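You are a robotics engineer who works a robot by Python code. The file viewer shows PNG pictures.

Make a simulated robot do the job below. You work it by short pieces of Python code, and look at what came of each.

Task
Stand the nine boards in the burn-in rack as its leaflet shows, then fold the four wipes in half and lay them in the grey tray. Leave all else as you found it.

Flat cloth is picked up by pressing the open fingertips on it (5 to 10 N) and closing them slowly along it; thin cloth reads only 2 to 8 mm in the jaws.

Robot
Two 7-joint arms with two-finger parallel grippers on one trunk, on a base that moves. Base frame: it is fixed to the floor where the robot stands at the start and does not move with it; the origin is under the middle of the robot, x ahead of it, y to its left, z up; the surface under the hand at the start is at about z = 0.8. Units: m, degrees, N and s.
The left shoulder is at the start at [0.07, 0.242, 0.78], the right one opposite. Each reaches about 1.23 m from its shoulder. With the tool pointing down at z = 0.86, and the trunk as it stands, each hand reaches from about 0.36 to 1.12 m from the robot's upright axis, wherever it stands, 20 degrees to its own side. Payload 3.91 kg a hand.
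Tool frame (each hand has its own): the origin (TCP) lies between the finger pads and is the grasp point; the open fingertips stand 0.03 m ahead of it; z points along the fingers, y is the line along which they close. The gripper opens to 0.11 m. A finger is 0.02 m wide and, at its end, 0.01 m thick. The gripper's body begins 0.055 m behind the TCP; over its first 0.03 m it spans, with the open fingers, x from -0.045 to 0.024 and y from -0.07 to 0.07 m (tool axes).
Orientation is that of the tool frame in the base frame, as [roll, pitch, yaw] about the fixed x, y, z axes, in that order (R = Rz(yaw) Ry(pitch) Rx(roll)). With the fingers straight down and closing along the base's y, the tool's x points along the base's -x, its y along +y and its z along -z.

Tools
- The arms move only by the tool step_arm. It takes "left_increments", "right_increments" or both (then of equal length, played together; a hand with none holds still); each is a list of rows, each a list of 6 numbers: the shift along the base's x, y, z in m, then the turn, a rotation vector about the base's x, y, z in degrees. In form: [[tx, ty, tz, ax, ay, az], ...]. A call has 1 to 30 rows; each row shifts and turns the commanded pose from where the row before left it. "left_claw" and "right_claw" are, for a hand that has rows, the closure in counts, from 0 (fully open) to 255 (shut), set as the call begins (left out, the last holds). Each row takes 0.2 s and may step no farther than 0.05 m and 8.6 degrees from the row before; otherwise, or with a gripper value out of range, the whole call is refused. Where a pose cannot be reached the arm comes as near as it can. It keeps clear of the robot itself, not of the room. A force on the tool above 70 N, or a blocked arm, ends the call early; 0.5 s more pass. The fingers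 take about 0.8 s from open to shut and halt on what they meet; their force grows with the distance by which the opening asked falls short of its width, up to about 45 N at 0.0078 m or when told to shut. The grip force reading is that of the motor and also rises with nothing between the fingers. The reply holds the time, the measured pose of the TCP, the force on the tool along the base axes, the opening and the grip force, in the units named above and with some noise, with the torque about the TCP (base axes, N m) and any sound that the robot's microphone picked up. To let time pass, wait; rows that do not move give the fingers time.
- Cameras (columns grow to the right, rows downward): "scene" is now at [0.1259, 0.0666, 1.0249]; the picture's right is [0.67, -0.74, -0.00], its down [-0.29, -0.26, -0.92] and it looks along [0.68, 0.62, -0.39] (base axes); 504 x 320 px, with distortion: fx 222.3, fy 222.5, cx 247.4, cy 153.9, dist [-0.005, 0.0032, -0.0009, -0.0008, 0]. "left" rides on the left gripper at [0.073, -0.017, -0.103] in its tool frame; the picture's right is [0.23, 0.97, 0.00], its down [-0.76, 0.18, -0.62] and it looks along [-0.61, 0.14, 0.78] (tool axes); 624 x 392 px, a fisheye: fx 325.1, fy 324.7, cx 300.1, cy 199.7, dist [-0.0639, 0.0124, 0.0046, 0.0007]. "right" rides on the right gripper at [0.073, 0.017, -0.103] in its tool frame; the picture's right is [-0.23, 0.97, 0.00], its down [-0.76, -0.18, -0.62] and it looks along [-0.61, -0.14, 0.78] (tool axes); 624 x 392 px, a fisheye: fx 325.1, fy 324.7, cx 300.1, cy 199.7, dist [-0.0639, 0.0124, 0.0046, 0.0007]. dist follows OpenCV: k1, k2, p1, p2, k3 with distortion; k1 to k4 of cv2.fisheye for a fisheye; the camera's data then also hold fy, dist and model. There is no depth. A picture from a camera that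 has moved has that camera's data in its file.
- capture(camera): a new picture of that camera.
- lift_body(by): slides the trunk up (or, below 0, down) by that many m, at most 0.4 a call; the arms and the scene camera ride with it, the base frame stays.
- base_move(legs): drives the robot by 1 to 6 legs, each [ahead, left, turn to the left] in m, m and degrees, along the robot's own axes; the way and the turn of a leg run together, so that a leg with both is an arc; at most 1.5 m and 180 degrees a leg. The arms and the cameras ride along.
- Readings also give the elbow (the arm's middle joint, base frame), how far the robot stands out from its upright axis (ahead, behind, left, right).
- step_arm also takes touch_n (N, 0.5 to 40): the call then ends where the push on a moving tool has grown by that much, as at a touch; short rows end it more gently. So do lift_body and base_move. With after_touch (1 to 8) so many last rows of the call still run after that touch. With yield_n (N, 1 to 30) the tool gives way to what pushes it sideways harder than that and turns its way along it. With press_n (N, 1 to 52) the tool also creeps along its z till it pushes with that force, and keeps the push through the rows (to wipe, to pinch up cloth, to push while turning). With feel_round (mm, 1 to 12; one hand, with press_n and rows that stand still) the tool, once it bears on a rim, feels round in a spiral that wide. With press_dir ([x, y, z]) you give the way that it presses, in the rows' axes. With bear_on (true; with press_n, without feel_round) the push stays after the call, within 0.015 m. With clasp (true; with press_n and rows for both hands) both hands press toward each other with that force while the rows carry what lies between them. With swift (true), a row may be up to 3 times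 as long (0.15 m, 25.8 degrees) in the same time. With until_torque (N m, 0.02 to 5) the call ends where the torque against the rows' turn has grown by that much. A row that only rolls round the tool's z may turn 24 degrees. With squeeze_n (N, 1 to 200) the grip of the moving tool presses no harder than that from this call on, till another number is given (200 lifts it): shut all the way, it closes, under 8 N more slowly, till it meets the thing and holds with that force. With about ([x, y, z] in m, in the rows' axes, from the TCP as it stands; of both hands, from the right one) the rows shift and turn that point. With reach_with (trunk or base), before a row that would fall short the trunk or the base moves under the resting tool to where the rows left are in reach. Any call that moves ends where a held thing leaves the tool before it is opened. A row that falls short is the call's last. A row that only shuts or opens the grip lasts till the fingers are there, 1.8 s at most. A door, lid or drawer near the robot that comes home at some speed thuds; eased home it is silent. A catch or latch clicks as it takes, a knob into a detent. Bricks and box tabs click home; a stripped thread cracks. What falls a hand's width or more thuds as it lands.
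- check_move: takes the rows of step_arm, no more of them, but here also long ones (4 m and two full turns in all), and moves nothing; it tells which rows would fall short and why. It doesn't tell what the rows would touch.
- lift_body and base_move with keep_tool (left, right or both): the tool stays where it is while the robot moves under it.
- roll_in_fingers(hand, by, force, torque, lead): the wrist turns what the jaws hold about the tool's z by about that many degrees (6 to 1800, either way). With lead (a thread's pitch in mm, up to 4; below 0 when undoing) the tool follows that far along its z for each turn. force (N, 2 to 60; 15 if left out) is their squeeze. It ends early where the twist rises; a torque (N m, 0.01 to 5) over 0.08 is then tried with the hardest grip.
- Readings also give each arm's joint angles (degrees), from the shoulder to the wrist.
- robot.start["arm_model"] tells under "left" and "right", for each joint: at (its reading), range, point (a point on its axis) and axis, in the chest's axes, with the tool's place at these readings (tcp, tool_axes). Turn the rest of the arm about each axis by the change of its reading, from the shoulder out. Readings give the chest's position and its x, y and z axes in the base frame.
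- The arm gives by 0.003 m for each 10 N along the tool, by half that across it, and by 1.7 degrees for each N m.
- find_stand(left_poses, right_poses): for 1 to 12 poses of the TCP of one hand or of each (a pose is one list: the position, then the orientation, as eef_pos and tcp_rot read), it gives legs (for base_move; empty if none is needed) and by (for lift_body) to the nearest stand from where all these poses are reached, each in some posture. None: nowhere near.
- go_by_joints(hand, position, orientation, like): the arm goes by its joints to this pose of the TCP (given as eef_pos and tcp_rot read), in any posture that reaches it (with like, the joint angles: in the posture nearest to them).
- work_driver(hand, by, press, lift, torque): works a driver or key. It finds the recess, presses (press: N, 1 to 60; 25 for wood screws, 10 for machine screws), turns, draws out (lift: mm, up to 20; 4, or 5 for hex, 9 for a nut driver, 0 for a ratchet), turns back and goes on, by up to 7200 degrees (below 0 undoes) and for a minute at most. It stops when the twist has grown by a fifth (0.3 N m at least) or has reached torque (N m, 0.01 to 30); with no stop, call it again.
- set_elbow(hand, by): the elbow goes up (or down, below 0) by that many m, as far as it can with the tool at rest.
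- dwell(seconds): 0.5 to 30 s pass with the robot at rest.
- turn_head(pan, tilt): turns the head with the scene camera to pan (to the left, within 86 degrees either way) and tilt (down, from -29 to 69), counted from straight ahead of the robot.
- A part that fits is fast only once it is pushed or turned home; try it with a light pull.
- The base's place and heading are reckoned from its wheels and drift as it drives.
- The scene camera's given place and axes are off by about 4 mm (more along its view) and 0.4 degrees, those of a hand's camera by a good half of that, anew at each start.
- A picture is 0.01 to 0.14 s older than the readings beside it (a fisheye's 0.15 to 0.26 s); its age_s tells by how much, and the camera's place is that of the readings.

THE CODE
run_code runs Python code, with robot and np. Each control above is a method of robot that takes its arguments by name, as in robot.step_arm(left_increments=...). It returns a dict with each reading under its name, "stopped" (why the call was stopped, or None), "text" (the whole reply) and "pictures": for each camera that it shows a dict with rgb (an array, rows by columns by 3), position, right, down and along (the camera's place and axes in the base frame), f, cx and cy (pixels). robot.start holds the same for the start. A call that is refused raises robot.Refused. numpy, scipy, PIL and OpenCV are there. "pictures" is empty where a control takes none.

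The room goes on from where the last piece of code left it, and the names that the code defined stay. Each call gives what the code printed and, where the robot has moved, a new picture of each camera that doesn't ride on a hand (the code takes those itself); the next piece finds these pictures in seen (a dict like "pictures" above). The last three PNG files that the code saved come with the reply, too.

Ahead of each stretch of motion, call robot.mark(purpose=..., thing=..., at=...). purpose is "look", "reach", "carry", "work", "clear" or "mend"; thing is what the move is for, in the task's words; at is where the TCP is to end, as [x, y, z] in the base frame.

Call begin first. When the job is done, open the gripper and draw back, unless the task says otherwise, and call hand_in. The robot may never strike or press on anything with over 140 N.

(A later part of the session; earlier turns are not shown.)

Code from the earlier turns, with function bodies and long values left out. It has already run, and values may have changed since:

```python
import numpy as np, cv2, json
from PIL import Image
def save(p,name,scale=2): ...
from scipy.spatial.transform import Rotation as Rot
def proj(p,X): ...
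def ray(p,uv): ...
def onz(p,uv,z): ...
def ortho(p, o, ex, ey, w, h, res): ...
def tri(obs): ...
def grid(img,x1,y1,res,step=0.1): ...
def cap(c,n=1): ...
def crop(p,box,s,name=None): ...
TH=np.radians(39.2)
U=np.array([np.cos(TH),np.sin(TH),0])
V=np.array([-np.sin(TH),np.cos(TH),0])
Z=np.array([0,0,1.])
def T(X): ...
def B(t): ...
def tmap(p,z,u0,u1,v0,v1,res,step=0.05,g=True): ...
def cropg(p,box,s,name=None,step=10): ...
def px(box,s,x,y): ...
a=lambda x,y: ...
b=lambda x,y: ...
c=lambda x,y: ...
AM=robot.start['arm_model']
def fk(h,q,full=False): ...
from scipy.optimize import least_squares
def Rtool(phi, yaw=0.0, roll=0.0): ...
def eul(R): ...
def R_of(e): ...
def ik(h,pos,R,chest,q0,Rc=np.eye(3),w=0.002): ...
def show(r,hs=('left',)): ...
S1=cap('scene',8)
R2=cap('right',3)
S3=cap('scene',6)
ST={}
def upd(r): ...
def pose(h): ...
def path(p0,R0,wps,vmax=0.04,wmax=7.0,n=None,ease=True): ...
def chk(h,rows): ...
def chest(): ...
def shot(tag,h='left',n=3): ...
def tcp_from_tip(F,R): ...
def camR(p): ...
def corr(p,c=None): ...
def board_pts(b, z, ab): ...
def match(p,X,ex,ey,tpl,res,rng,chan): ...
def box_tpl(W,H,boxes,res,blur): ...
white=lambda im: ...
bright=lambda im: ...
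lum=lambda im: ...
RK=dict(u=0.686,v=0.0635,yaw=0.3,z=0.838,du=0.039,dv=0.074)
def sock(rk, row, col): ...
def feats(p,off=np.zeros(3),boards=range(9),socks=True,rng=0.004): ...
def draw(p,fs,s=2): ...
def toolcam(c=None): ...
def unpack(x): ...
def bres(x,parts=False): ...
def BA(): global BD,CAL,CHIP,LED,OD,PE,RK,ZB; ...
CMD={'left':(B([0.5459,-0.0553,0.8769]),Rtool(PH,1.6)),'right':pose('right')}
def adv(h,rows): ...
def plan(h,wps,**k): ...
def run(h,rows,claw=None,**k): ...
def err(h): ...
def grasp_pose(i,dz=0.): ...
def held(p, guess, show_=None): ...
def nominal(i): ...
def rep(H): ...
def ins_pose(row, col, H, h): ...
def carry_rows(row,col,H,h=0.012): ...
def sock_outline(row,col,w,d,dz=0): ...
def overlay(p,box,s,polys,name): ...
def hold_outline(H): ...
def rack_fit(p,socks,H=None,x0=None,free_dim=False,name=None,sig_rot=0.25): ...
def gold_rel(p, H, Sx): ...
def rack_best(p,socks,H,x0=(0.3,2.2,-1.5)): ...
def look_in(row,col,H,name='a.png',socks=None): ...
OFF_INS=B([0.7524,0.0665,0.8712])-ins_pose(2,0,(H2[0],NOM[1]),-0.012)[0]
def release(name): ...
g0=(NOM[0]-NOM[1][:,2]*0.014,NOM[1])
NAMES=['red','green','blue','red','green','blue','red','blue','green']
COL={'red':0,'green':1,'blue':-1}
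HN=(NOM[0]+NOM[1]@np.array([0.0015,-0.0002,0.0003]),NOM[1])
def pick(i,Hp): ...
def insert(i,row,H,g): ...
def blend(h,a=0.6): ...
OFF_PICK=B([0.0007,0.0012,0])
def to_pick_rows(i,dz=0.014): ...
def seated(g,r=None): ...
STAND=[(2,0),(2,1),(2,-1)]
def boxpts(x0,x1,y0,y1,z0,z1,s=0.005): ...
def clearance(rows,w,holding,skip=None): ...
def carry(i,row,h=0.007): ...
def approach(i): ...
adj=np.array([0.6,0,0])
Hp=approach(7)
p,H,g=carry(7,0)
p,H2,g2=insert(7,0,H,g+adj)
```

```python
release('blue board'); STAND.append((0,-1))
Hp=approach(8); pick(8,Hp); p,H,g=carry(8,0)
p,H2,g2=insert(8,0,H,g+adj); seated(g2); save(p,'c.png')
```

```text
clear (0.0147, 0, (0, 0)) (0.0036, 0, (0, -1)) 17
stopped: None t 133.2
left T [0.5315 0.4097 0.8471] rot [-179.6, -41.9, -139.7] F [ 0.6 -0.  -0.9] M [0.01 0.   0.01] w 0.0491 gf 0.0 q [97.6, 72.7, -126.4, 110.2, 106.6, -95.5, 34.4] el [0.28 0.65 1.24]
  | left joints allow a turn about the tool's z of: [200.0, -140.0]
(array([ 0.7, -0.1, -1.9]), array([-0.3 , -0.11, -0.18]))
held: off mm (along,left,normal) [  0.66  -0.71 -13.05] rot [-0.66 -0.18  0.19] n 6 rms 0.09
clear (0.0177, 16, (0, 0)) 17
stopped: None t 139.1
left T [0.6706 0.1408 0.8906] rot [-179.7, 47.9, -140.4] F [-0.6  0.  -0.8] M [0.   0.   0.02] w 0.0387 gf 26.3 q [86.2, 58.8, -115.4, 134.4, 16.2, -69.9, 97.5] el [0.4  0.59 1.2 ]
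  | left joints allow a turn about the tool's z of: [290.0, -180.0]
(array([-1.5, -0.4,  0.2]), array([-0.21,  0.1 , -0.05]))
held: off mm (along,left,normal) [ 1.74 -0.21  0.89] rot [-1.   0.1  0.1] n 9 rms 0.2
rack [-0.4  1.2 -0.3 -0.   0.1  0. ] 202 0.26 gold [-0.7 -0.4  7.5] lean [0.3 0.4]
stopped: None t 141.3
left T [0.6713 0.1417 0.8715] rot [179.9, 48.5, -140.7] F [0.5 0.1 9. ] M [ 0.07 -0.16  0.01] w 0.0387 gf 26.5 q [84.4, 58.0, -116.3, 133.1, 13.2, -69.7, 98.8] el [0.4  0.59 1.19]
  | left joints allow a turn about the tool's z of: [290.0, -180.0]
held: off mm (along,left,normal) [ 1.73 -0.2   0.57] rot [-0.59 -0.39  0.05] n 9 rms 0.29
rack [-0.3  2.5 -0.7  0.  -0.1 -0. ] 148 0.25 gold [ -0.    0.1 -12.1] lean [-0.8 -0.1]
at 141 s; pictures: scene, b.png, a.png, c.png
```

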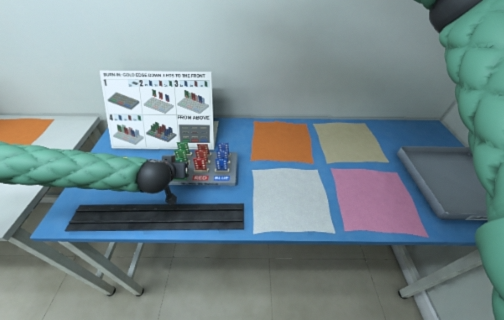

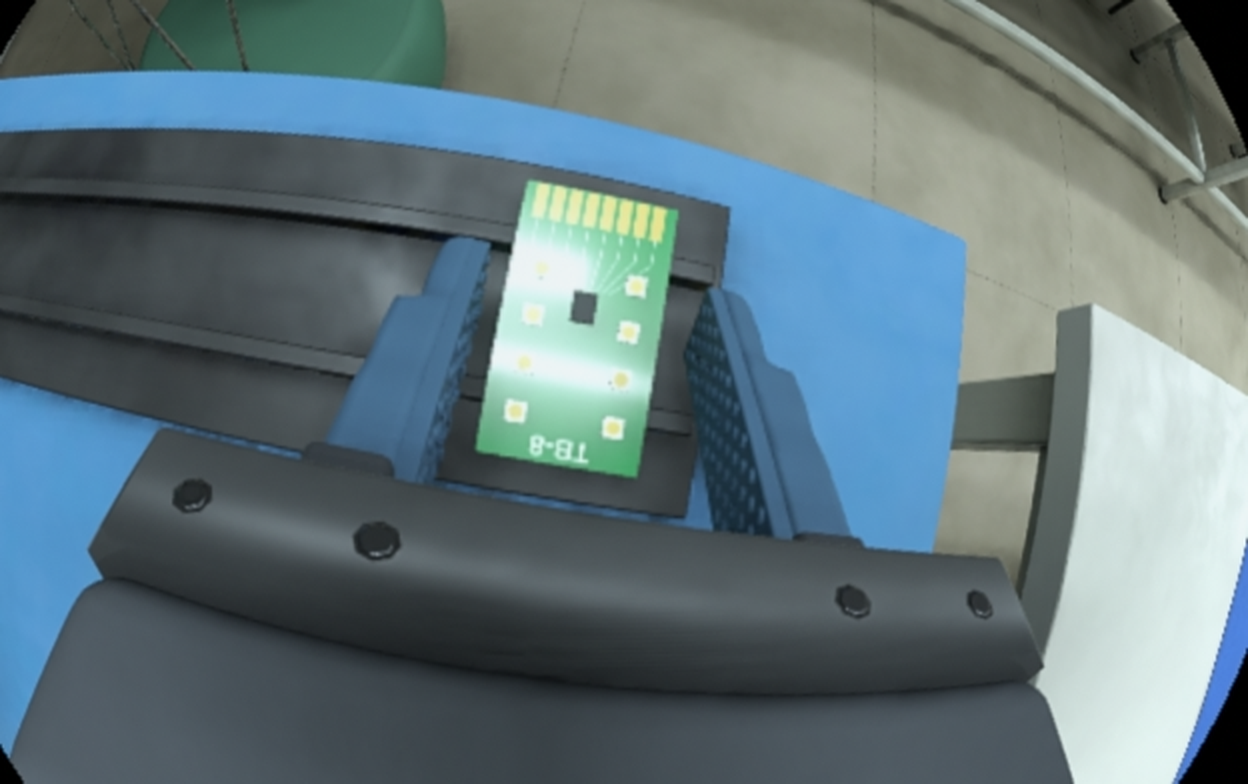

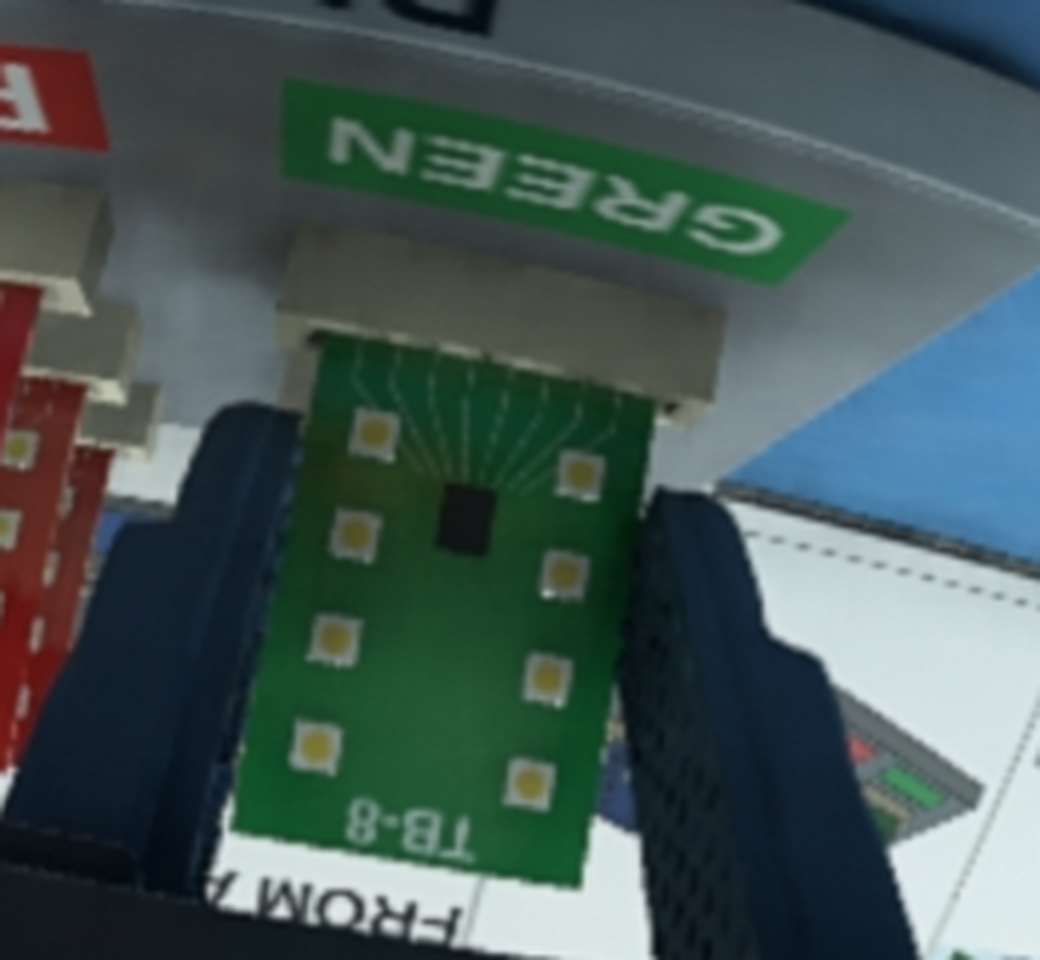

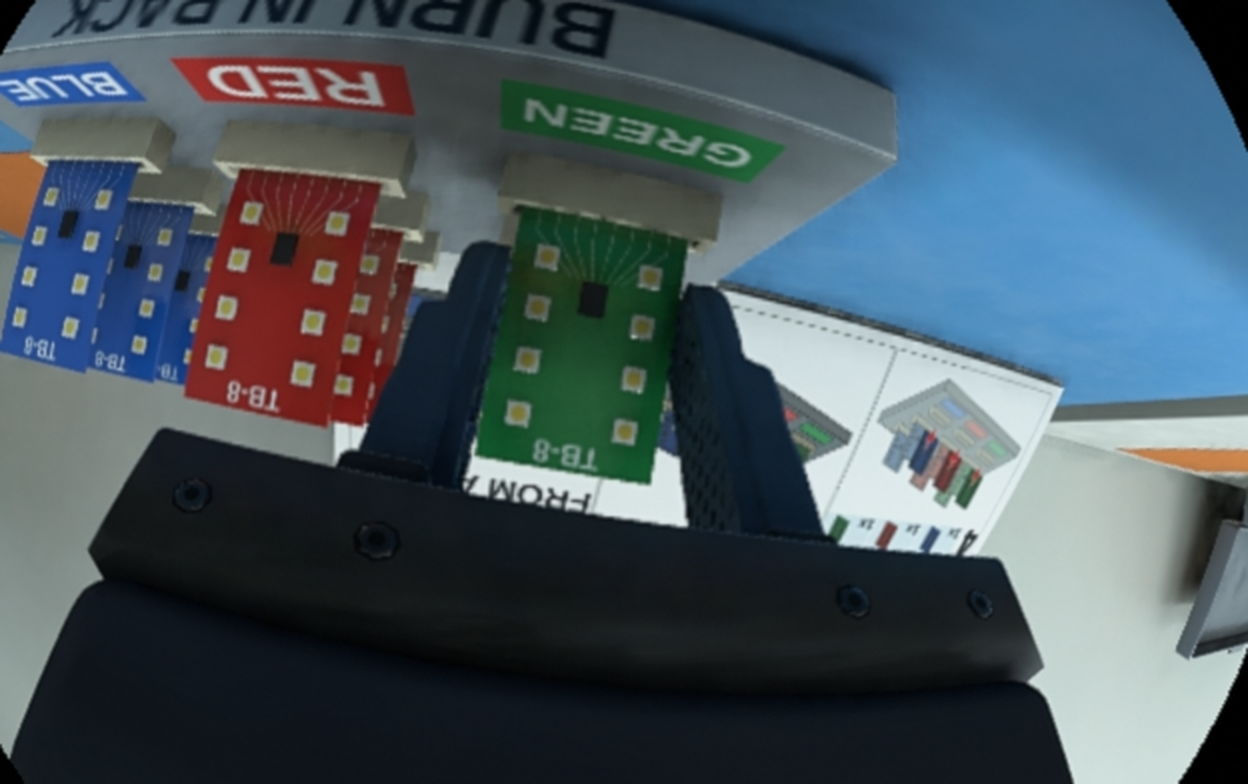

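```python
S4=cap('scene',6); R4=cap('right',5)
save(R4,'a.png')
Image.fromarray(tmap(R4,0.80,0.4,1.1,-1.1,-0.05,0.0008,0.05)).save('b.png')
Image.fromarray(tmap(R2,0.80,0.4,1.1,-1.1,-0.05,0.0008,0.05)).save('c.png')
```

```text
at 141 s; pictures: a.png, b.png, c.png
```

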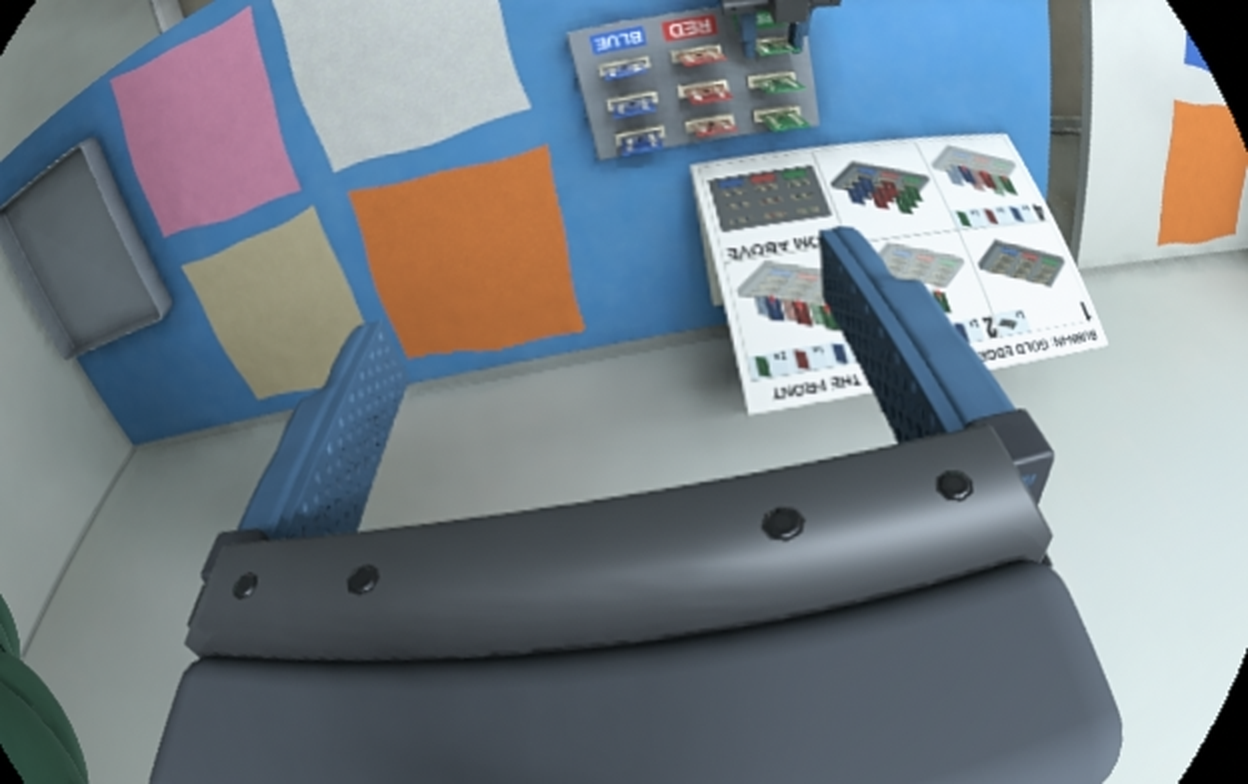

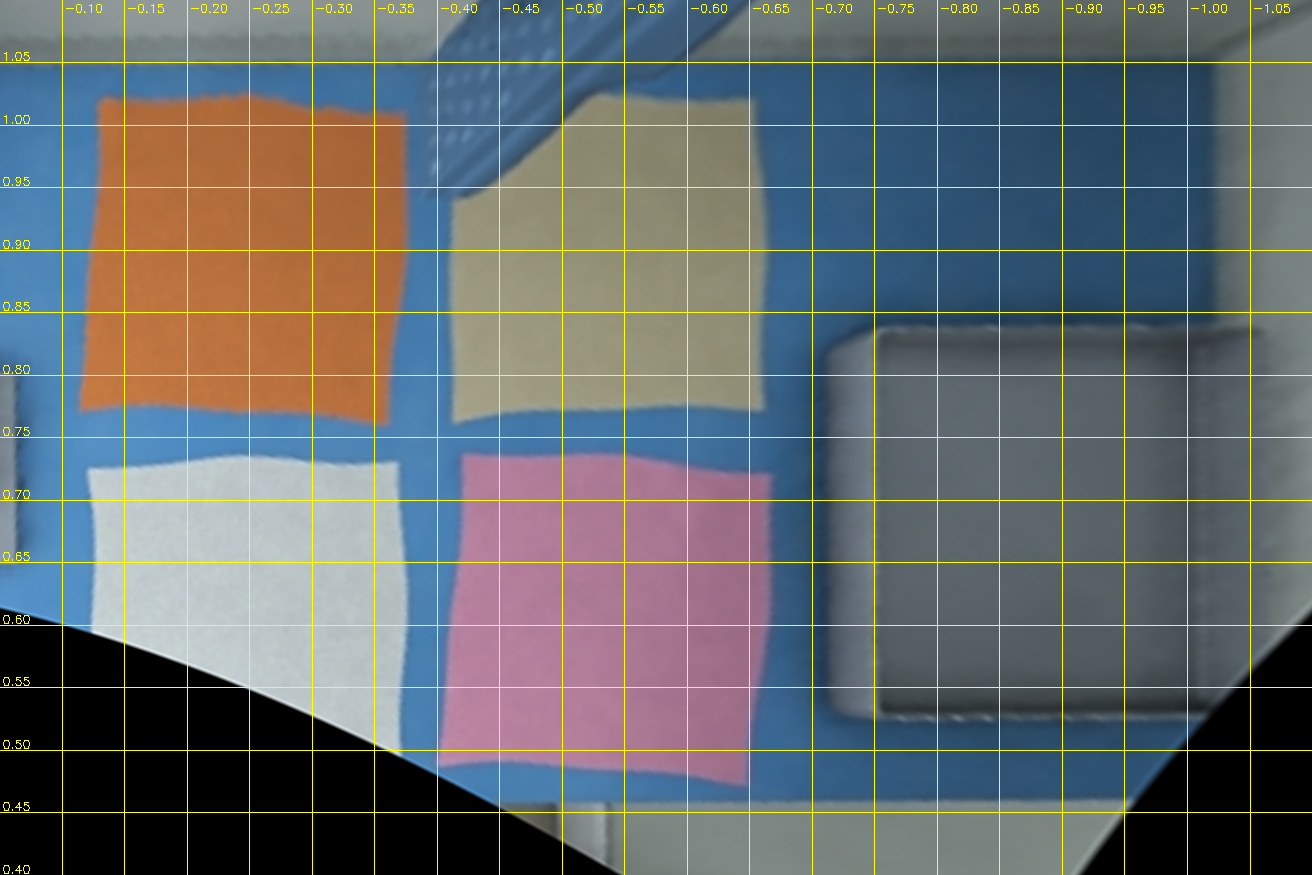

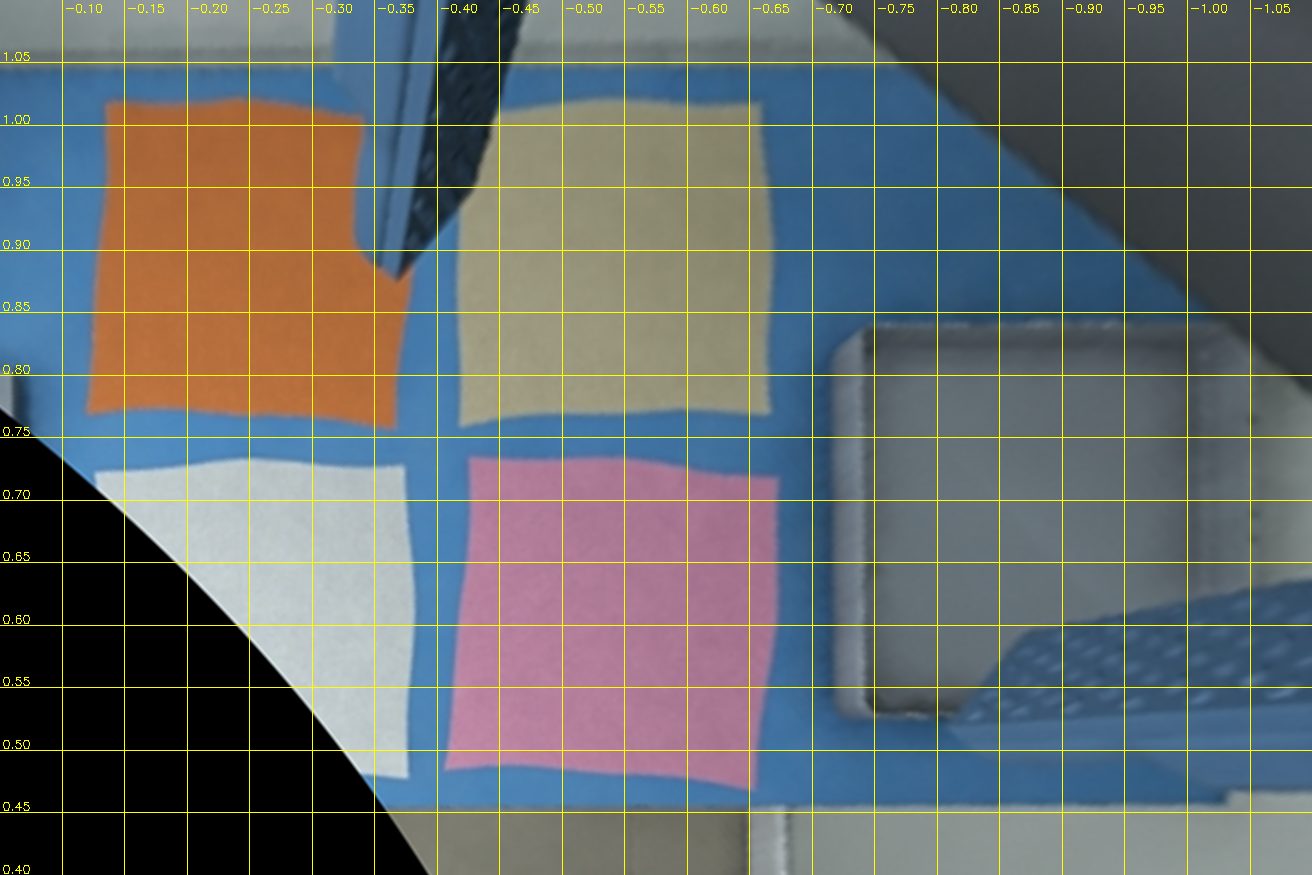

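```python
def simq(h,q,rows,p,R,ch,Rc,sub=2,W=None):
    # minimal-norm differential IK along rows; returns joints, elbows, wrists, errors
    rg=np.array(AM[h]['range']); q=np.array(q,float); out=[]
    W=np.ones(7) if W is None else np.array(W,float)
    for wr in rows:
        for s in range(sub):
            p=p+wr[:3]/sub; R=Rot.from_rotvec(np.radians(wr[3:])/sub).as_matrix()@R
            for it in range(3):
                pos,Rt,pp,ax=fk(h,q,True)
                e=np.r_[Rc.T@(p-ch)-pos,Rot.from_matrix(Rc.T@R@Rt.T).as_rotvec()]
                J=np.r_[np.cross(ax,pos-pp).T,ax.T]*W
                free=np.ones(7)
                for _ in range(3):
                    Jf=J*free; dq=np.degrees(W*(Jf.T@np.linalg.solve(Jf@Jf.T+1e-4*np.eye(6),e)))
                    bad=((q+dq<rg[:,0])|(q+dq>rg[:,1]))&(free>0)
                    if not bad.any(): break
                    free[bad]=0
                q=np.clip(q+dq,rg[:,0],rg[:,1])
        pos,Rt,pp,ax=fk(h,q,True)
        out.append((q.copy(),T(Rc@pp[3]+ch),T(Rc@pp[5]+ch),np.linalg.norm(Rc@pos+ch-p)))
    return out
ch,Rc=chest()
def tryfrom(q,t,phi):
    pos,Rt=fk('left',q); p=Rc@pos+ch; R=Rc@Rt
    o=simq('left',q,path(p,R,[(B(t),Rtool(phi))]),p,R,ch,Rc); print(o[-1][0].round(),o[-1][1].round(2))
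tryfrom([96.5,52.4,-97.6,126.8,105.6,-90,73],[0.5453,-0.0564,0.8773],-42); print('real [80.9 33.9 -102.7 113.6 116.9 -84.8 76.4] .56 .42 1.15')
tryfrom([77.9,33.4,-103.9,111.8,114.0,-83.4,74.8],[0.7507,0.0645,0.8994],48); print('real [86.7 47.2 -111.3 125.2 22.5 -71.4 97.6] .49 .52 1.2')
tryfrom([86.4,37.7,-117.2,130.1,19.1,-82.0,109.7],[0.5315,0.4097,0.8471],-42); print('real [97.6 72.7 -126.4 110.2 106.6 -95.5 34.4] .28 .65 1.24')
print(ST['right_joint angles'],T(ST['right_elbow']),T(ST['right_eef_pos']),ST['trunk travel left (down, up)'])
```

```text
[  80.   33. -103.  112.  116.  -86.   74.] [0.56 0.42 1.15]
real [80.9 33.9 -102.7 113.6 116.9 -84.8 76.4] .56 .42 1.15
[  86.   47. -111.  124.   22.  -70.   97.] [0.49 0.52 1.19]
real [86.7 47.2 -111.3 125.2 22.5 -71.4 97.6] .49 .52 1.2
[  99.   71. -130.  109.  107.  -94.   33.] [0.3  0.65 1.24]
real [97.6 72.7 -126.4 110.2 106.6 -95.5 34.4] .28 .65 1.24
[103.3, 18.8, -65.8, 100.0, -71.4, 115.0, -92.0] [ 0.611  -0.4826  1.3725] [ 0.6661 -0.0288  1.3958] [-0.679, 0.261]
at 141 s; pictures: none, as the robot has not moved
```

```python
def Rw(tilt=0.,yaw=0.):
    # closing along u, camera to the left; tilt>0: fingers point away from the robot
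    R=np.stack([V,U,-Z],1)
    return Rot.from_rotvec(Z*np.radians(yaw)).as_matrix()@Rot.from_rotvec(-V*np.radians(tilt)).as_matrix()@R
WC={'pink':(0.607,-0.534),'white':(0.603,-0.247),'beige':(0.895,-0.535),'orange':(0.895,-0.247)}
SEP=0.176
def two(u,v,z,tilt=0.,yaw=0.,sep=None):
    R=Rw(tilt,yaw); c=B([u,v,z])-0.03*R[:,2]; s=(sep or SEP)/2
    return {'left':(c+R[:,0]*s,R),'right':(c-R[:,0]*s,R)}
def seq(order,us):
    out=[]
    for nm,u0 in zip(order,us):
        u,v=WC[nm]
        out+=[two(u,v,0.86),two(u,v,0.80),two(u,v,0.97),two(u0,-0.855,0.97),two(u0,-0.855,0.91),two(u0-0.105,-0.855,0.815,25),two(u0-0.11,-0.85,0.92,15)]
    return out
SEQ=seq(['pink','white','beige','orange'],[0.81,0.68,0.81,0.68])
ROWS={h:np.vstack([path(*a[h],[b[h]],ease=False,vmax=0.048) for a,b in zip(SEQ[:-1],SEQ[1:])]) for h in('left','right')}
print(len(ROWS['left']))
def ik_el(h,p,R,ch,Rc,sw,q0=None):
    # posture with the elbow swivelled sw degrees from straight down toward the outside
    sg=1 if h=='left' else -1; Sh=Rc@np.array([0.0652,0.242*sg,0])+ch; Wp=p-0.19*R[:,2]; a=(Wp-Sh); L=np.linalg.norm(a); a/=L
    dn=-Z+a*a[2]; dn/=np.linalg.norm(dn); out=np.cross(Z,a)*sg; out/=np.linalg.norm(out)
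    x_=(0.542**2-0.501**2+L*L)/(2*L); E=Sh+a*x_+np.sqrt(max(0.542**2-x_**2,0))*(dn*np.cos(np.radians(sw))+out*np.sin(np.radians(sw)))
    rg=np.array(AM[h]['range']); best=None
    def res(q):
        pos,Rt,pp,_=fk(h,q,True); return np.r_[(Rc@pos+ch-p)*10,Rot.from_matrix(Rc@Rt@R.T).as_rotvec()*3,(Rc@pp[3]+ch-E)*0.3]
    for q5 in((120,60) if q0 is None else (0,)):
        qi=np.array([20,30,-30,100,q5*sg,-80*sg,0.]) if q0 is None else np.array(q0,float)
        s=least_squares(res,np.clip(qi,rg[:,0]+1,rg[:,1]-1),bounds=(rg[:,0],rg[:,1]),max_nfev=60)
        if best is None or s.cost<best.cost: best=s
    return best.x,np.linalg.norm(best.fun[:6])
def stand(bu,bv,hd,z): return B([bu+0.006,bv,z]),Rot.from_rotvec(Z*(TH+np.radians(hd))).as_matrix()
def evalu(h,ch,Rc,q0):
    o=simq(h,q0,ROWS[h],*SEQ[0][h],ch,Rc,sub=1); Q=np.array([a[0] for a in o]); E=np.array([a[1] for a in o]); rg=np.array(AM[h]['range'])
    mg=np.minimum(Q-rg[:,0],rg[:,1]-Q).min(0); return f"err {max(a[3] for a in o):.3f} marg {mg.round()} q4min {Q[:,3].min():.0f} el v[{E[:,1].min():.2f},{E[:,1].max():.2f}] zmin {E[:,2].min():.2f} umax {E[:,0].max():.2f} axis {np.hypot(*(E[:,:2]-T(ch)[:2]).T).min():.2f}"
for st in [(0.05,-0.27,-25,1.35),(0.06,-0.4,0,1.40),(0.06,-0.35,-15,1.40),(0.08,-0.3,-25,1.23)]:
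    ch_,Rc_=stand(*st); print(st)
    for h,sws in(('right',(25,45,65)),('left',(60,90))):
        for sw in sws:
            q0,e=ik_el(h,*SEQ[0][h],ch_,Rc_,sw); print('  ',h,sw,q0.round(),round(e,3),evalu(h,ch_,Rc_,q0))
```

```text
139
(0.05, -0.27, -25, 1.35)
   right 25 [  25.   20.  -38.  109. -146.  115.  -69.] 0.002 err 0.000 marg [89. 13. 76. 29. 16.  2. 81.] q4min 54 el v[-1.02,-0.59] zmin 0.89 umax 0.49 axis 0.49
   right 45 [  31.   27.  -47.  109. -137.  109.  -61.] 0.0 err 0.000 marg [94. 13. 77. 29. 19.  0. 80.] q4min 54 el v[-1.02,-0.58] zmin 0.90 umax 0.49 axis 0.47
   right 65 [  47.   35.  -68.  109. -124.   96.  -49.] 0.0 err 0.000 marg [94. 13. 69. 29. 29.  1. 82.] q4min 54 el v[-1.02,-0.58] zmin 0.96 umax 0.49 axis 0.51
   left 60 [  40.   35.  -64.  118.   52. -101.    4.] 0.0 err 0.000 marg [ 93.  25.  55.   4.  89.   6. 141.] q4min 61 el v[-0.29,0.34] zmin 0.99 umax 0.71 axis 0.55
   left 90 [  70.   39. -100.  118.   66.  -78.   18.] 0.0 err 0.000 marg [ 75.  17.  24.   4.  72.  31. 132.] q4min 61 el v[-0.39,0.32] zmin 1.17 umax 0.76 axis 0.61
(0.06, -0.4, 0, 1.4)
   right 25 [   3.   23.  -19.  122. -155.  115.  -60.] 0.001 err 0.000 marg [46. 30. 83. 16.  7.  0. 99.] q4min 67 el v[-1.19,-0.68] zmin 0.90 umax 0.56 axis 0.45
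   right 45 [  10.   36.  -32.  122. -142.  107.  -46.] 0.0 err 0.000 marg [43. 30. 84. 16. 10.  0. 98.] q4min 67 el v[-1.19,-0.67] zmin 0.91 umax 0.56 axis 0.44
   right 65 [  25.   48.  -53.  122. -131.   95.  -32.] 0.0 err 0.000 marg [ 43.  29.  84.  16.  17.   0. 102.] q4min 67 el v[-1.19,-0.67] zmin 0.95 umax 0.56 axis 0.50
   left 60 [ 44.  25. -77. 112.  49. -97. -10.] 0.0 err 0.000 marg [103.   9.  41.  15.  90.  10. 125.] q4min 57 el v[-0.32,0.29] zmin 1.03 umax 0.63 axis 0.50
   left 90 [  70.   25. -106.  112.   63.  -75.    4.] 0.0 err 0.000 marg [ 76.   2.  19.  15.  69.  34. 129.] q4min 57 el v[-0.38,0.28] zmin 1.19 umax 0.67 axis 0.55
(0.06, -0.35, -15, 1.4)
   right 25 [  12.   18.  -29.  114. -156.  115.  -68.] 0.0 err 0.000 marg [76. 18. 76. 23.  6.  2. 91.] q4min 57 el v[-1.12,-0.63] zmin 0.90 umax 0.52 axis 0.44
   right 45 [  23.   30.  -45.  114. -141.  106.  -52.] 0.0 err 0.000 marg [79. 18. 77. 23. 13.  2. 90.] q4min 57 el v[-1.12,-0.63] zmin 0.93 umax 0.52 axis 0.44
   right 65 [  39.   40.  -66.  114. -129.   94.  -40.] 0.0 err 0.000 marg [76. 17. 72. 23. 23.  1. 93.] q4min 57 el v[-1.11,-0.63] zmin 0.97 umax 0.52 axis 0.51
   left 60 [ 38.  34. -69. 117.  48. -97.  -3.] 0.0 err 0.000 marg [ 96.  22.  50.   8.  91.   9. 133.] q4min 63 el v[-0.30,0.31] zmin 1.03 umax 0.68 axis 0.52
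   left 90 [  68.   35. -104.  117.   61.  -75.   12.] 0.0 err 0.000 marg [ 76.  11.  19.   8.  74.  34. 130.] q4min 63 el v[-0.40,0.30] zmin 1.19 umax 0.73 axis 0.59
(0.08, -0.3, -25, 1.23)
   right 25 [  42.   30.  -52.  119. -123.  115.  -47.] 0.004 err 0.000 marg [99. 15. 70. 22. 36.  0. 91.] q4min 68 el v[-1.07,-0.66] zmin 0.87 umax 0.54 axis 0.56
   right 45 [  42.   30.  -52.  119. -123.  115.  -47.] 0.001 err 0.000 marg [99. 15. 70. 22. 36.  0. 91.] q4min 68 el v[-1.07,-0.66] zmin 0.87 umax 0.54 axis 0.56
   right 65 [  53.   36.  -66.  119. -115.  105.  -41.] 0.0 err 0.000 marg [99. 16. 69. 22. 38.  1. 91.] q4min 68 el v[-1.07,-0.66] zmin 0.89 umax 0.54 axis 0.56
   left 60 [  44.   37.  -60.  129.   62. -110.   12.] 0.0 err 0.034 marg [ 97.  27.  55.   0.  81.   0. 143.] q4min 75 el v[-0.32,0.33] zmin 0.91 umax 0.77 axis 0.60
   left 90 [ 78.  43. -97. 129.  74. -84.  23.] 0.0 err 0.034 marg [ 64.  19.  26.   0.  65.  26. 127.] q4min 75 el v[-0.40,0.33] zmin 1.11 umax 0.79 axis 0.62
at 141 s; pictures: none, as the robot has not moved
```

```python
for st in [(0.05,-0.18,-25,1.38),(0.05,-0.2,-35,1.38),(0.03,-0.15,-30,1.35),(0.05,-0.18,-30,1.45),(0.08,-0.13,-30,1.40),(0.03,-0.2,-35,1.30),(0.1,-0.15,-40,1.42)]:
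    ch_,Rc_=stand(*st); print(st)
    for h,sws in(('right',(45,80)),('left',(80,))):
        for sw in sws:
            q0,e=ik_el(h,*SEQ[0][h],ch_,Rc_,sw); print('  ',h,sw,q0.round(),round(e,3),evalu(h,ch_,Rc_,q0))
```

```text
(0.05, -0.18, -25, 1.38)
   right 45 [  28.   29.  -40.  105. -139.  106.  -71.] 0.0 err 0.000 marg [92. 18. 81. 30. 17.  2. 68.] q4min 48 el v[-0.92,-0.54] zmin 0.92 umax 0.46 axis 0.48
   right 80 [  57.   43.  -81.  105. -117.   83.  -53.] 0.0 err 0.000 marg [98. 20. 60. 30. 36. 14. 73.] q4min 48 el v[-0.95,-0.57] zmin 1.05 umax 0.48 axis 0.56
   left 80 [ 62.  29. -91. 108.  62. -83.  16.] 0.0 err 0.000 marg [ 87.  11.  31.   8.  79.  25. 142.] q4min 37 el v[-0.34,0.33] zmin 1.13 umax 0.75 axis 0.57
(0.05, -0.2, -35, 1.38)
   right 45 [  36.   21.  -52.  100. -138.  105.  -71.] 0.0 err 0.000 marg [96.  4. 76. 34. 14.  0. 65.] q4min 36 el v[-0.91,-0.50] zmin 0.92 umax 0.44 axis 0.43
   right 80 [  62.   30.  -88.  100. -115.   83.  -54.] 0.0 err 0.000 marg [94.  5. 53. 34. 39. 18. 69.] q4min 36 el v[-0.95,-0.52] zmin 1.07 umax 0.46 axis 0.51
   left 80 [ 56.  43. -85. 115.  60. -84.  18.] 0.0 err 0.000 marg [ 94.  26.  40.   3.  83.  24. 139.] q4min 56 el v[-0.34,0.32] zmin 1.13 umax 0.78 axis 0.61
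(0.03, -0.15, -30, 1.35)
   right 45 [  35.   26.  -44.  100. -137.  107.  -74.] 0.0 err 0.000 marg [98. 12. 78. 26. 21.  2. 60.] q4min 28 el v[-0.88,-0.50] zmin 0.92 umax 0.44 axis 0.50
   right 80 [  62.   37.  -82.  100. -113.   84.  -58.] 0.0 err 0.000 marg [93. 14. 58. 26. 41. 16. 63.] q4min 28 el v[-0.91,-0.53] zmin 1.06 umax 0.46 axis 0.55
   left 80 [ 63.  33. -88. 108.  65. -85.  16.] 0.0 err 0.000 marg [ 88.  15.  35.   8.  79.  23. 144.] q4min 34 el v[-0.33,0.33] zmin 1.11 umax 0.75 axis 0.59
(0.05, -0.18, -30, 1.45)
   right 45 [  29.   25.  -47.   97. -142.  100.  -74.] 0.0 err 0.000 marg [90.  7. 84. 29.  9.  2. 61.] q4min 31 el v[-0.87,-0.47] zmin 0.97 umax 0.43 axis 0.42
   right 80 [  56.   35.  -85.   97. -119.   79.  -57.] 0.0 err 0.000 marg [99. 10. 56. 29. 33. 19. 66.] q4min 31 el v[-0.93,-0.50] zmin 1.10 umax 0.46 axis 0.51
   left 80 [ 56.  34. -91. 106.  57. -79.  15.] 0.0 err 0.000 marg [ 93.  15.  32.  10.  83.  29. 141.] q4min 37 el v[-0.35,0.31] zmin 1.17 umax 0.76 axis 0.56
(0.08, -0.13, -30, 1.4)
   right 45 [  28.   29.  -41.  102. -140.  104.  -77.] 0.0 err 0.000 marg [89. 17. 82. 29. 11.  1. 60.] q4min 37 el v[-0.85,-0.51] zmin 0.92 umax 0.45 axis 0.45
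   right 80 [  56.   42.  -81.  102. -117.   82.  -60.] 0.0 err 0.000 marg [98. 20. 60. 29. 35. 16. 65.] q4min 37 el v[-0.89,-0.54] zmin 1.07 umax 0.47 axis 0.55
   left 80 [ 61.  29. -92. 107.  61. -82.  21.] 0.0 err 0.000 marg [ 88.   9.  31.   7.  79.  26. 142.] q4min 34 el v[-0.34,0.32] zmin 1.14 umax 0.80 axis 0.56
(0.03, -0.2, -35, 1.3)
   right 45 [  41.   20.  -51.  101. -134.  111.  -68.] 0.0 err 0.000 marg [95.  4. 72. 34. 27.  2. 67.] q4min 36 el v[-0.93,-0.52] zmin 0.91 umax 0.45 axis 0.51
   right 80 [  68.   30.  -86.  101. -110.   87.  -53.] 0.0 err 0.000 marg [90.  5. 54. 34. 45. 16. 70.] q4min 36 el v[-0.96,-0.54] zmin 1.04 umax 0.46 axis 0.53
   left 80 [ 61.  44. -82. 118.  66. -88.  18.] 0.0 err 0.000 marg [ 90.  29.  43.   2.  80.  20. 141.] q4min 58 el v[-0.33,0.34] zmin 1.08 umax 0.76 axis 0.64
(0.1, -0.15, -40, 1.42)
   right 45 [  33.   22.  -52.   98. -140.  102.  -77.] 0.0 err 0.000 marg [91.  5. 77. 24. 11.  0. 57.] q4min 26 el v[-0.83,-0.48] zmin 0.94 umax 0.43 axis 0.42
   right 80 [  60.   31.  -89.   98. -118.   81.  -60.] 0.0 err 0.000 marg [96.  7. 52. 24. 35. 18. 61.] q4min 26 el v[-0.89,-0.52] zmin 1.09 umax 0.46 axis 0.50
   left 80 [ 54.  40. -88. 114.  57. -82.  26.] 0.0 err 0.000 marg [ 95.  23.  38.   1.  86.  26. 136.] q4min 56 el v[-0.35,0.30] zmin 1.15 umax 0.84 axis 0.59
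at 141 s; pictures: none, as the robot has not moved
```

```python
SEQ=seq(['white','pink','orange','beige'],[0.81,0.68,0.81,0.68])
ROWS={h:np.vstack([path(*a[h],[b[h]],ease=False,vmax=0.048) for a,b in zip(SEQ[:-1],SEQ[1:])]) for h in('left','right')}
print(T(tri([(S1,[128,104]),(S3,[100,69.5])])[0]),T(tri([(S1,[237.5,105]),(S3,[212,70.5])])[0]),T(tri([(S1,[237.5,105]),(R4,[374,207])])[0]))
ch,Rc=chest(); p0,R0=CMD['left']
ret=path(p0,R0,[(p0-R0[:,2]*0.035+Z*0.012,R0),(B([0.60,0.13,0.95]),Rtool(25))])
qL=simq('left',ST['left_joint angles'],ret,p0,R0,ch,Rc)[-1][0]
def leaf_clear(o):
    d=9
    Lp=np.array([[0.825+0.10*s,v,0.80+0.26*s] for s in np.linspace(0,1,6) for v in np.linspace(0.045,0.48,10)])
    for a in o:
        for s in np.linspace(0,1,8): d=min(d,np.linalg.norm(Lp-(a[1]*s+a[2]*(1-s)),axis=1).min())
    return d
for st in [(0.07,-0.13,-28,1.40),(0.07,-0.12,-30,1.36),(0.06,-0.10,-30,1.36)]:
    ch_,Rc_=stand(*st); print(st)
    for h,q in(('left',qL),('right',np.array(ST['right_joint angles']))):
        pos,Rt=fk(h,q); p=Rc_@pos+ch_; R=Rc_@Rt
        o=simq(h,q,path(p,R,[SEQ[0][h]]),p,R,ch_,Rc_); q0=o[-1][0]
        print('  ',h,T(p).round(2),q0.round(),o[-1][1].round(2),round(max(a[3] for a in o),3),evalu(h,ch_,Rc_,q0))
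        if h=='left': print('   leaflet',leaf_clear(simq(h,q0,ROWS[h],*SEQ[0][h],ch_,Rc_,sub=1)))
```

```text
[0.9818 0.4744 1.0658] [0.9848 0.0509 1.0649] [0.9717 0.0438 1.0676]
(0.07, -0.13, -28, 1.4)
   left [ 0.68 -0.2   1.12] [  87.   49. -132.  128.   58.  -58.   27.] [0.76 0.22 1.36] 0.0 err 0.000 marg [ 63.   0.   6.   9.  51.  41. 139.] q4min 26 el v[-0.38,0.26] zmin 1.28 umax 0.79 axis 0.55
   leaflet 0.14605066279497386
   right [ 0.65 -0.37  1.57] [  63.   23.  -97.  109. -119.   82.  -29.] [ 0.33 -0.75  1.16] 0.0 err 0.000 marg [94. 22. 48. 29. 41. 26. 66.] q4min 37 el v[-0.90,-0.56] zmin 1.14 umax 0.48 axis 0.58
(0.07, -0.12, -30, 1.36)
   left [ 0.68 -0.21  1.08] [  90.   53. -131.  131.   61.  -61.   26.] [0.76 0.24 1.34] 0.0 err 0.000 marg [ 61.   2.   8.   6.  50.  40. 139.] q4min 32 el v[-0.38,0.27] zmin 1.27 umax 0.79 axis 0.56
   leaflet 0.13845167685072388
   right [ 0.64 -0.38  1.53] [  65.   23.  -96.  110. -116.   84.  -30.] [ 0.33 -0.75  1.15] 0.0 err 0.000 marg [92. 21. 49. 28. 44. 24. 65.] q4min 35 el v[-0.89,-0.56] zmin 1.12 umax 0.47 axis 0.59
(0.06, -0.1, -30, 1.36)
   left [ 0.67 -0.19  1.08] [  90.   51. -130.  129.   63.  -60.   26.] [0.76 0.24 1.34] 0.0 err 0.001 marg [ 62.   1.   8.   8.  50.  38. 142.] q4min 13 el v[-0.37,0.27] zmin 1.25 umax 0.78 axis 0.55
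   leaflet 0.13785060165618254
   right [ 0.63 -0.36  1.53] [  65.   24.  -95.  109. -116.   84.  -32.] [ 0.31 -0.74  1.15] 0.0 err 0.000 marg [91. 21. 50. 22. 45. 25. 58.] q4min 24 el v[-0.87,-0.54] zmin 1.12 umax 0.46 axis 0.59
at 141 s; pictures: none, as the robot has not moved
```

```python
release('green board'); STAND.append((0,1))
p0,R0=CMD['left']
rows=plan('left',[(p0-R0[:,2]*0.035+Z*0.012,R0),(B([0.60,0.12,0.95]),Rtool(25))],vmax=0.03)
print(clearance(rows,0.049,False))
robot.mark(purpose='clear',thing='burn-in rack',at=B([0.60,0.12,0.95]).tolist())
r=run('left',rows); show(r)
p=shot('rackdone'); Image.fromarray(p['rgb']).resize((1248,784),Image.LANCZOS).rotate(180).save('a.png')
robot.mark(purpose='reach',thing='white wipe',at=two(0.603,-0.247,0.80)['left'][0].tolist())
r=upd(robot.lift_body(by=0.15)); show(r)
x_,y_,hd=ST['robot x, y, heading']; a_=np.radians(39.2-28-hd)
d=Rot.from_rotvec(Z*np.radians(-hd)).apply(B([0.07,-0.125,0])-[x_,y_,0])[:2]
M=np.array([[np.sin(a_),-(1-np.cos(a_))],[1-np.cos(a_),np.sin(a_)]])/a_
leg=np.linalg.solve(M,d); print(leg,np.degrees(a_))
r=upd(robot.base_move(legs=[[float(leg[0]),float(leg[1]),float(np.degrees(a_))]])); show(r,('left','right')); print(r['robot x, y, heading'],T(r['chest position']))
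S5=cap('scene',6); save(S5,'b.png',3); R5=cap('right',4); L5=cap('left',4); save(R5,'c.png')
```

```text
(0.0044, 0, (0, 1))
stopped: None t 144.2
left T [0.5986 0.1192 0.9507] rot [179.8, 25.2, -140.9] F [ 0.3 -0.5 -0.3] M [ 0.02  0.02 -0.02] w 0.0492 gf 0.1 q [95.5, 58.5, -112.1, 140.2, 51.9, -74.8, 88.3] el [0.4  0.59 1.25]
  | left joints allow a turn about the tool's z of: [270.0, -90.0]
stopped: None t 146.6
left T [0.6009 0.1212 1.1012] rot [179.8, 25.2, -140.9] F [-0.9  0.2 -0.1] M [-0.01  0.01 -0.03] w 0.0492 gf 0.0 q [96.0, 58.6, -112.4, 140.3, 52.1, -74.7, 88.4] el [0.41 0.59 1.4 ]
[ 0.0455 -0.0176] -28.599999999999994
stopped: None t 149.0
left T [ 0.6754 -0.208   1.1005] rot [179.7, 25.2, -169.7] F [-0.8 -0.1  0.6] M [ 0.    0.   -0.01] w 0.0492 gf 0.1 q [96.1, 58.6, -112.4, 140.4, 52.1, -74.7, 88.4] el [0.73 0.3  1.4 ]
right T [ 0.6629 -0.372   1.5449] rot [-179.9, -0.1, -168.9] F [ 0.2 -0.2 -0.5] M [-0.01 -0.    0.01] w 0.1101 gf 0.2 q [103.6, 18.8, -65.7, 100.0, -71.1, 115.0, -91.8] el [ 0.4  -0.74  1.52]
[0.1319, -0.0499, 11.1] [ 0.0822 -0.1295  1.3819]
at 149 s; pictures: scene, a.png, b.png, c.png
```

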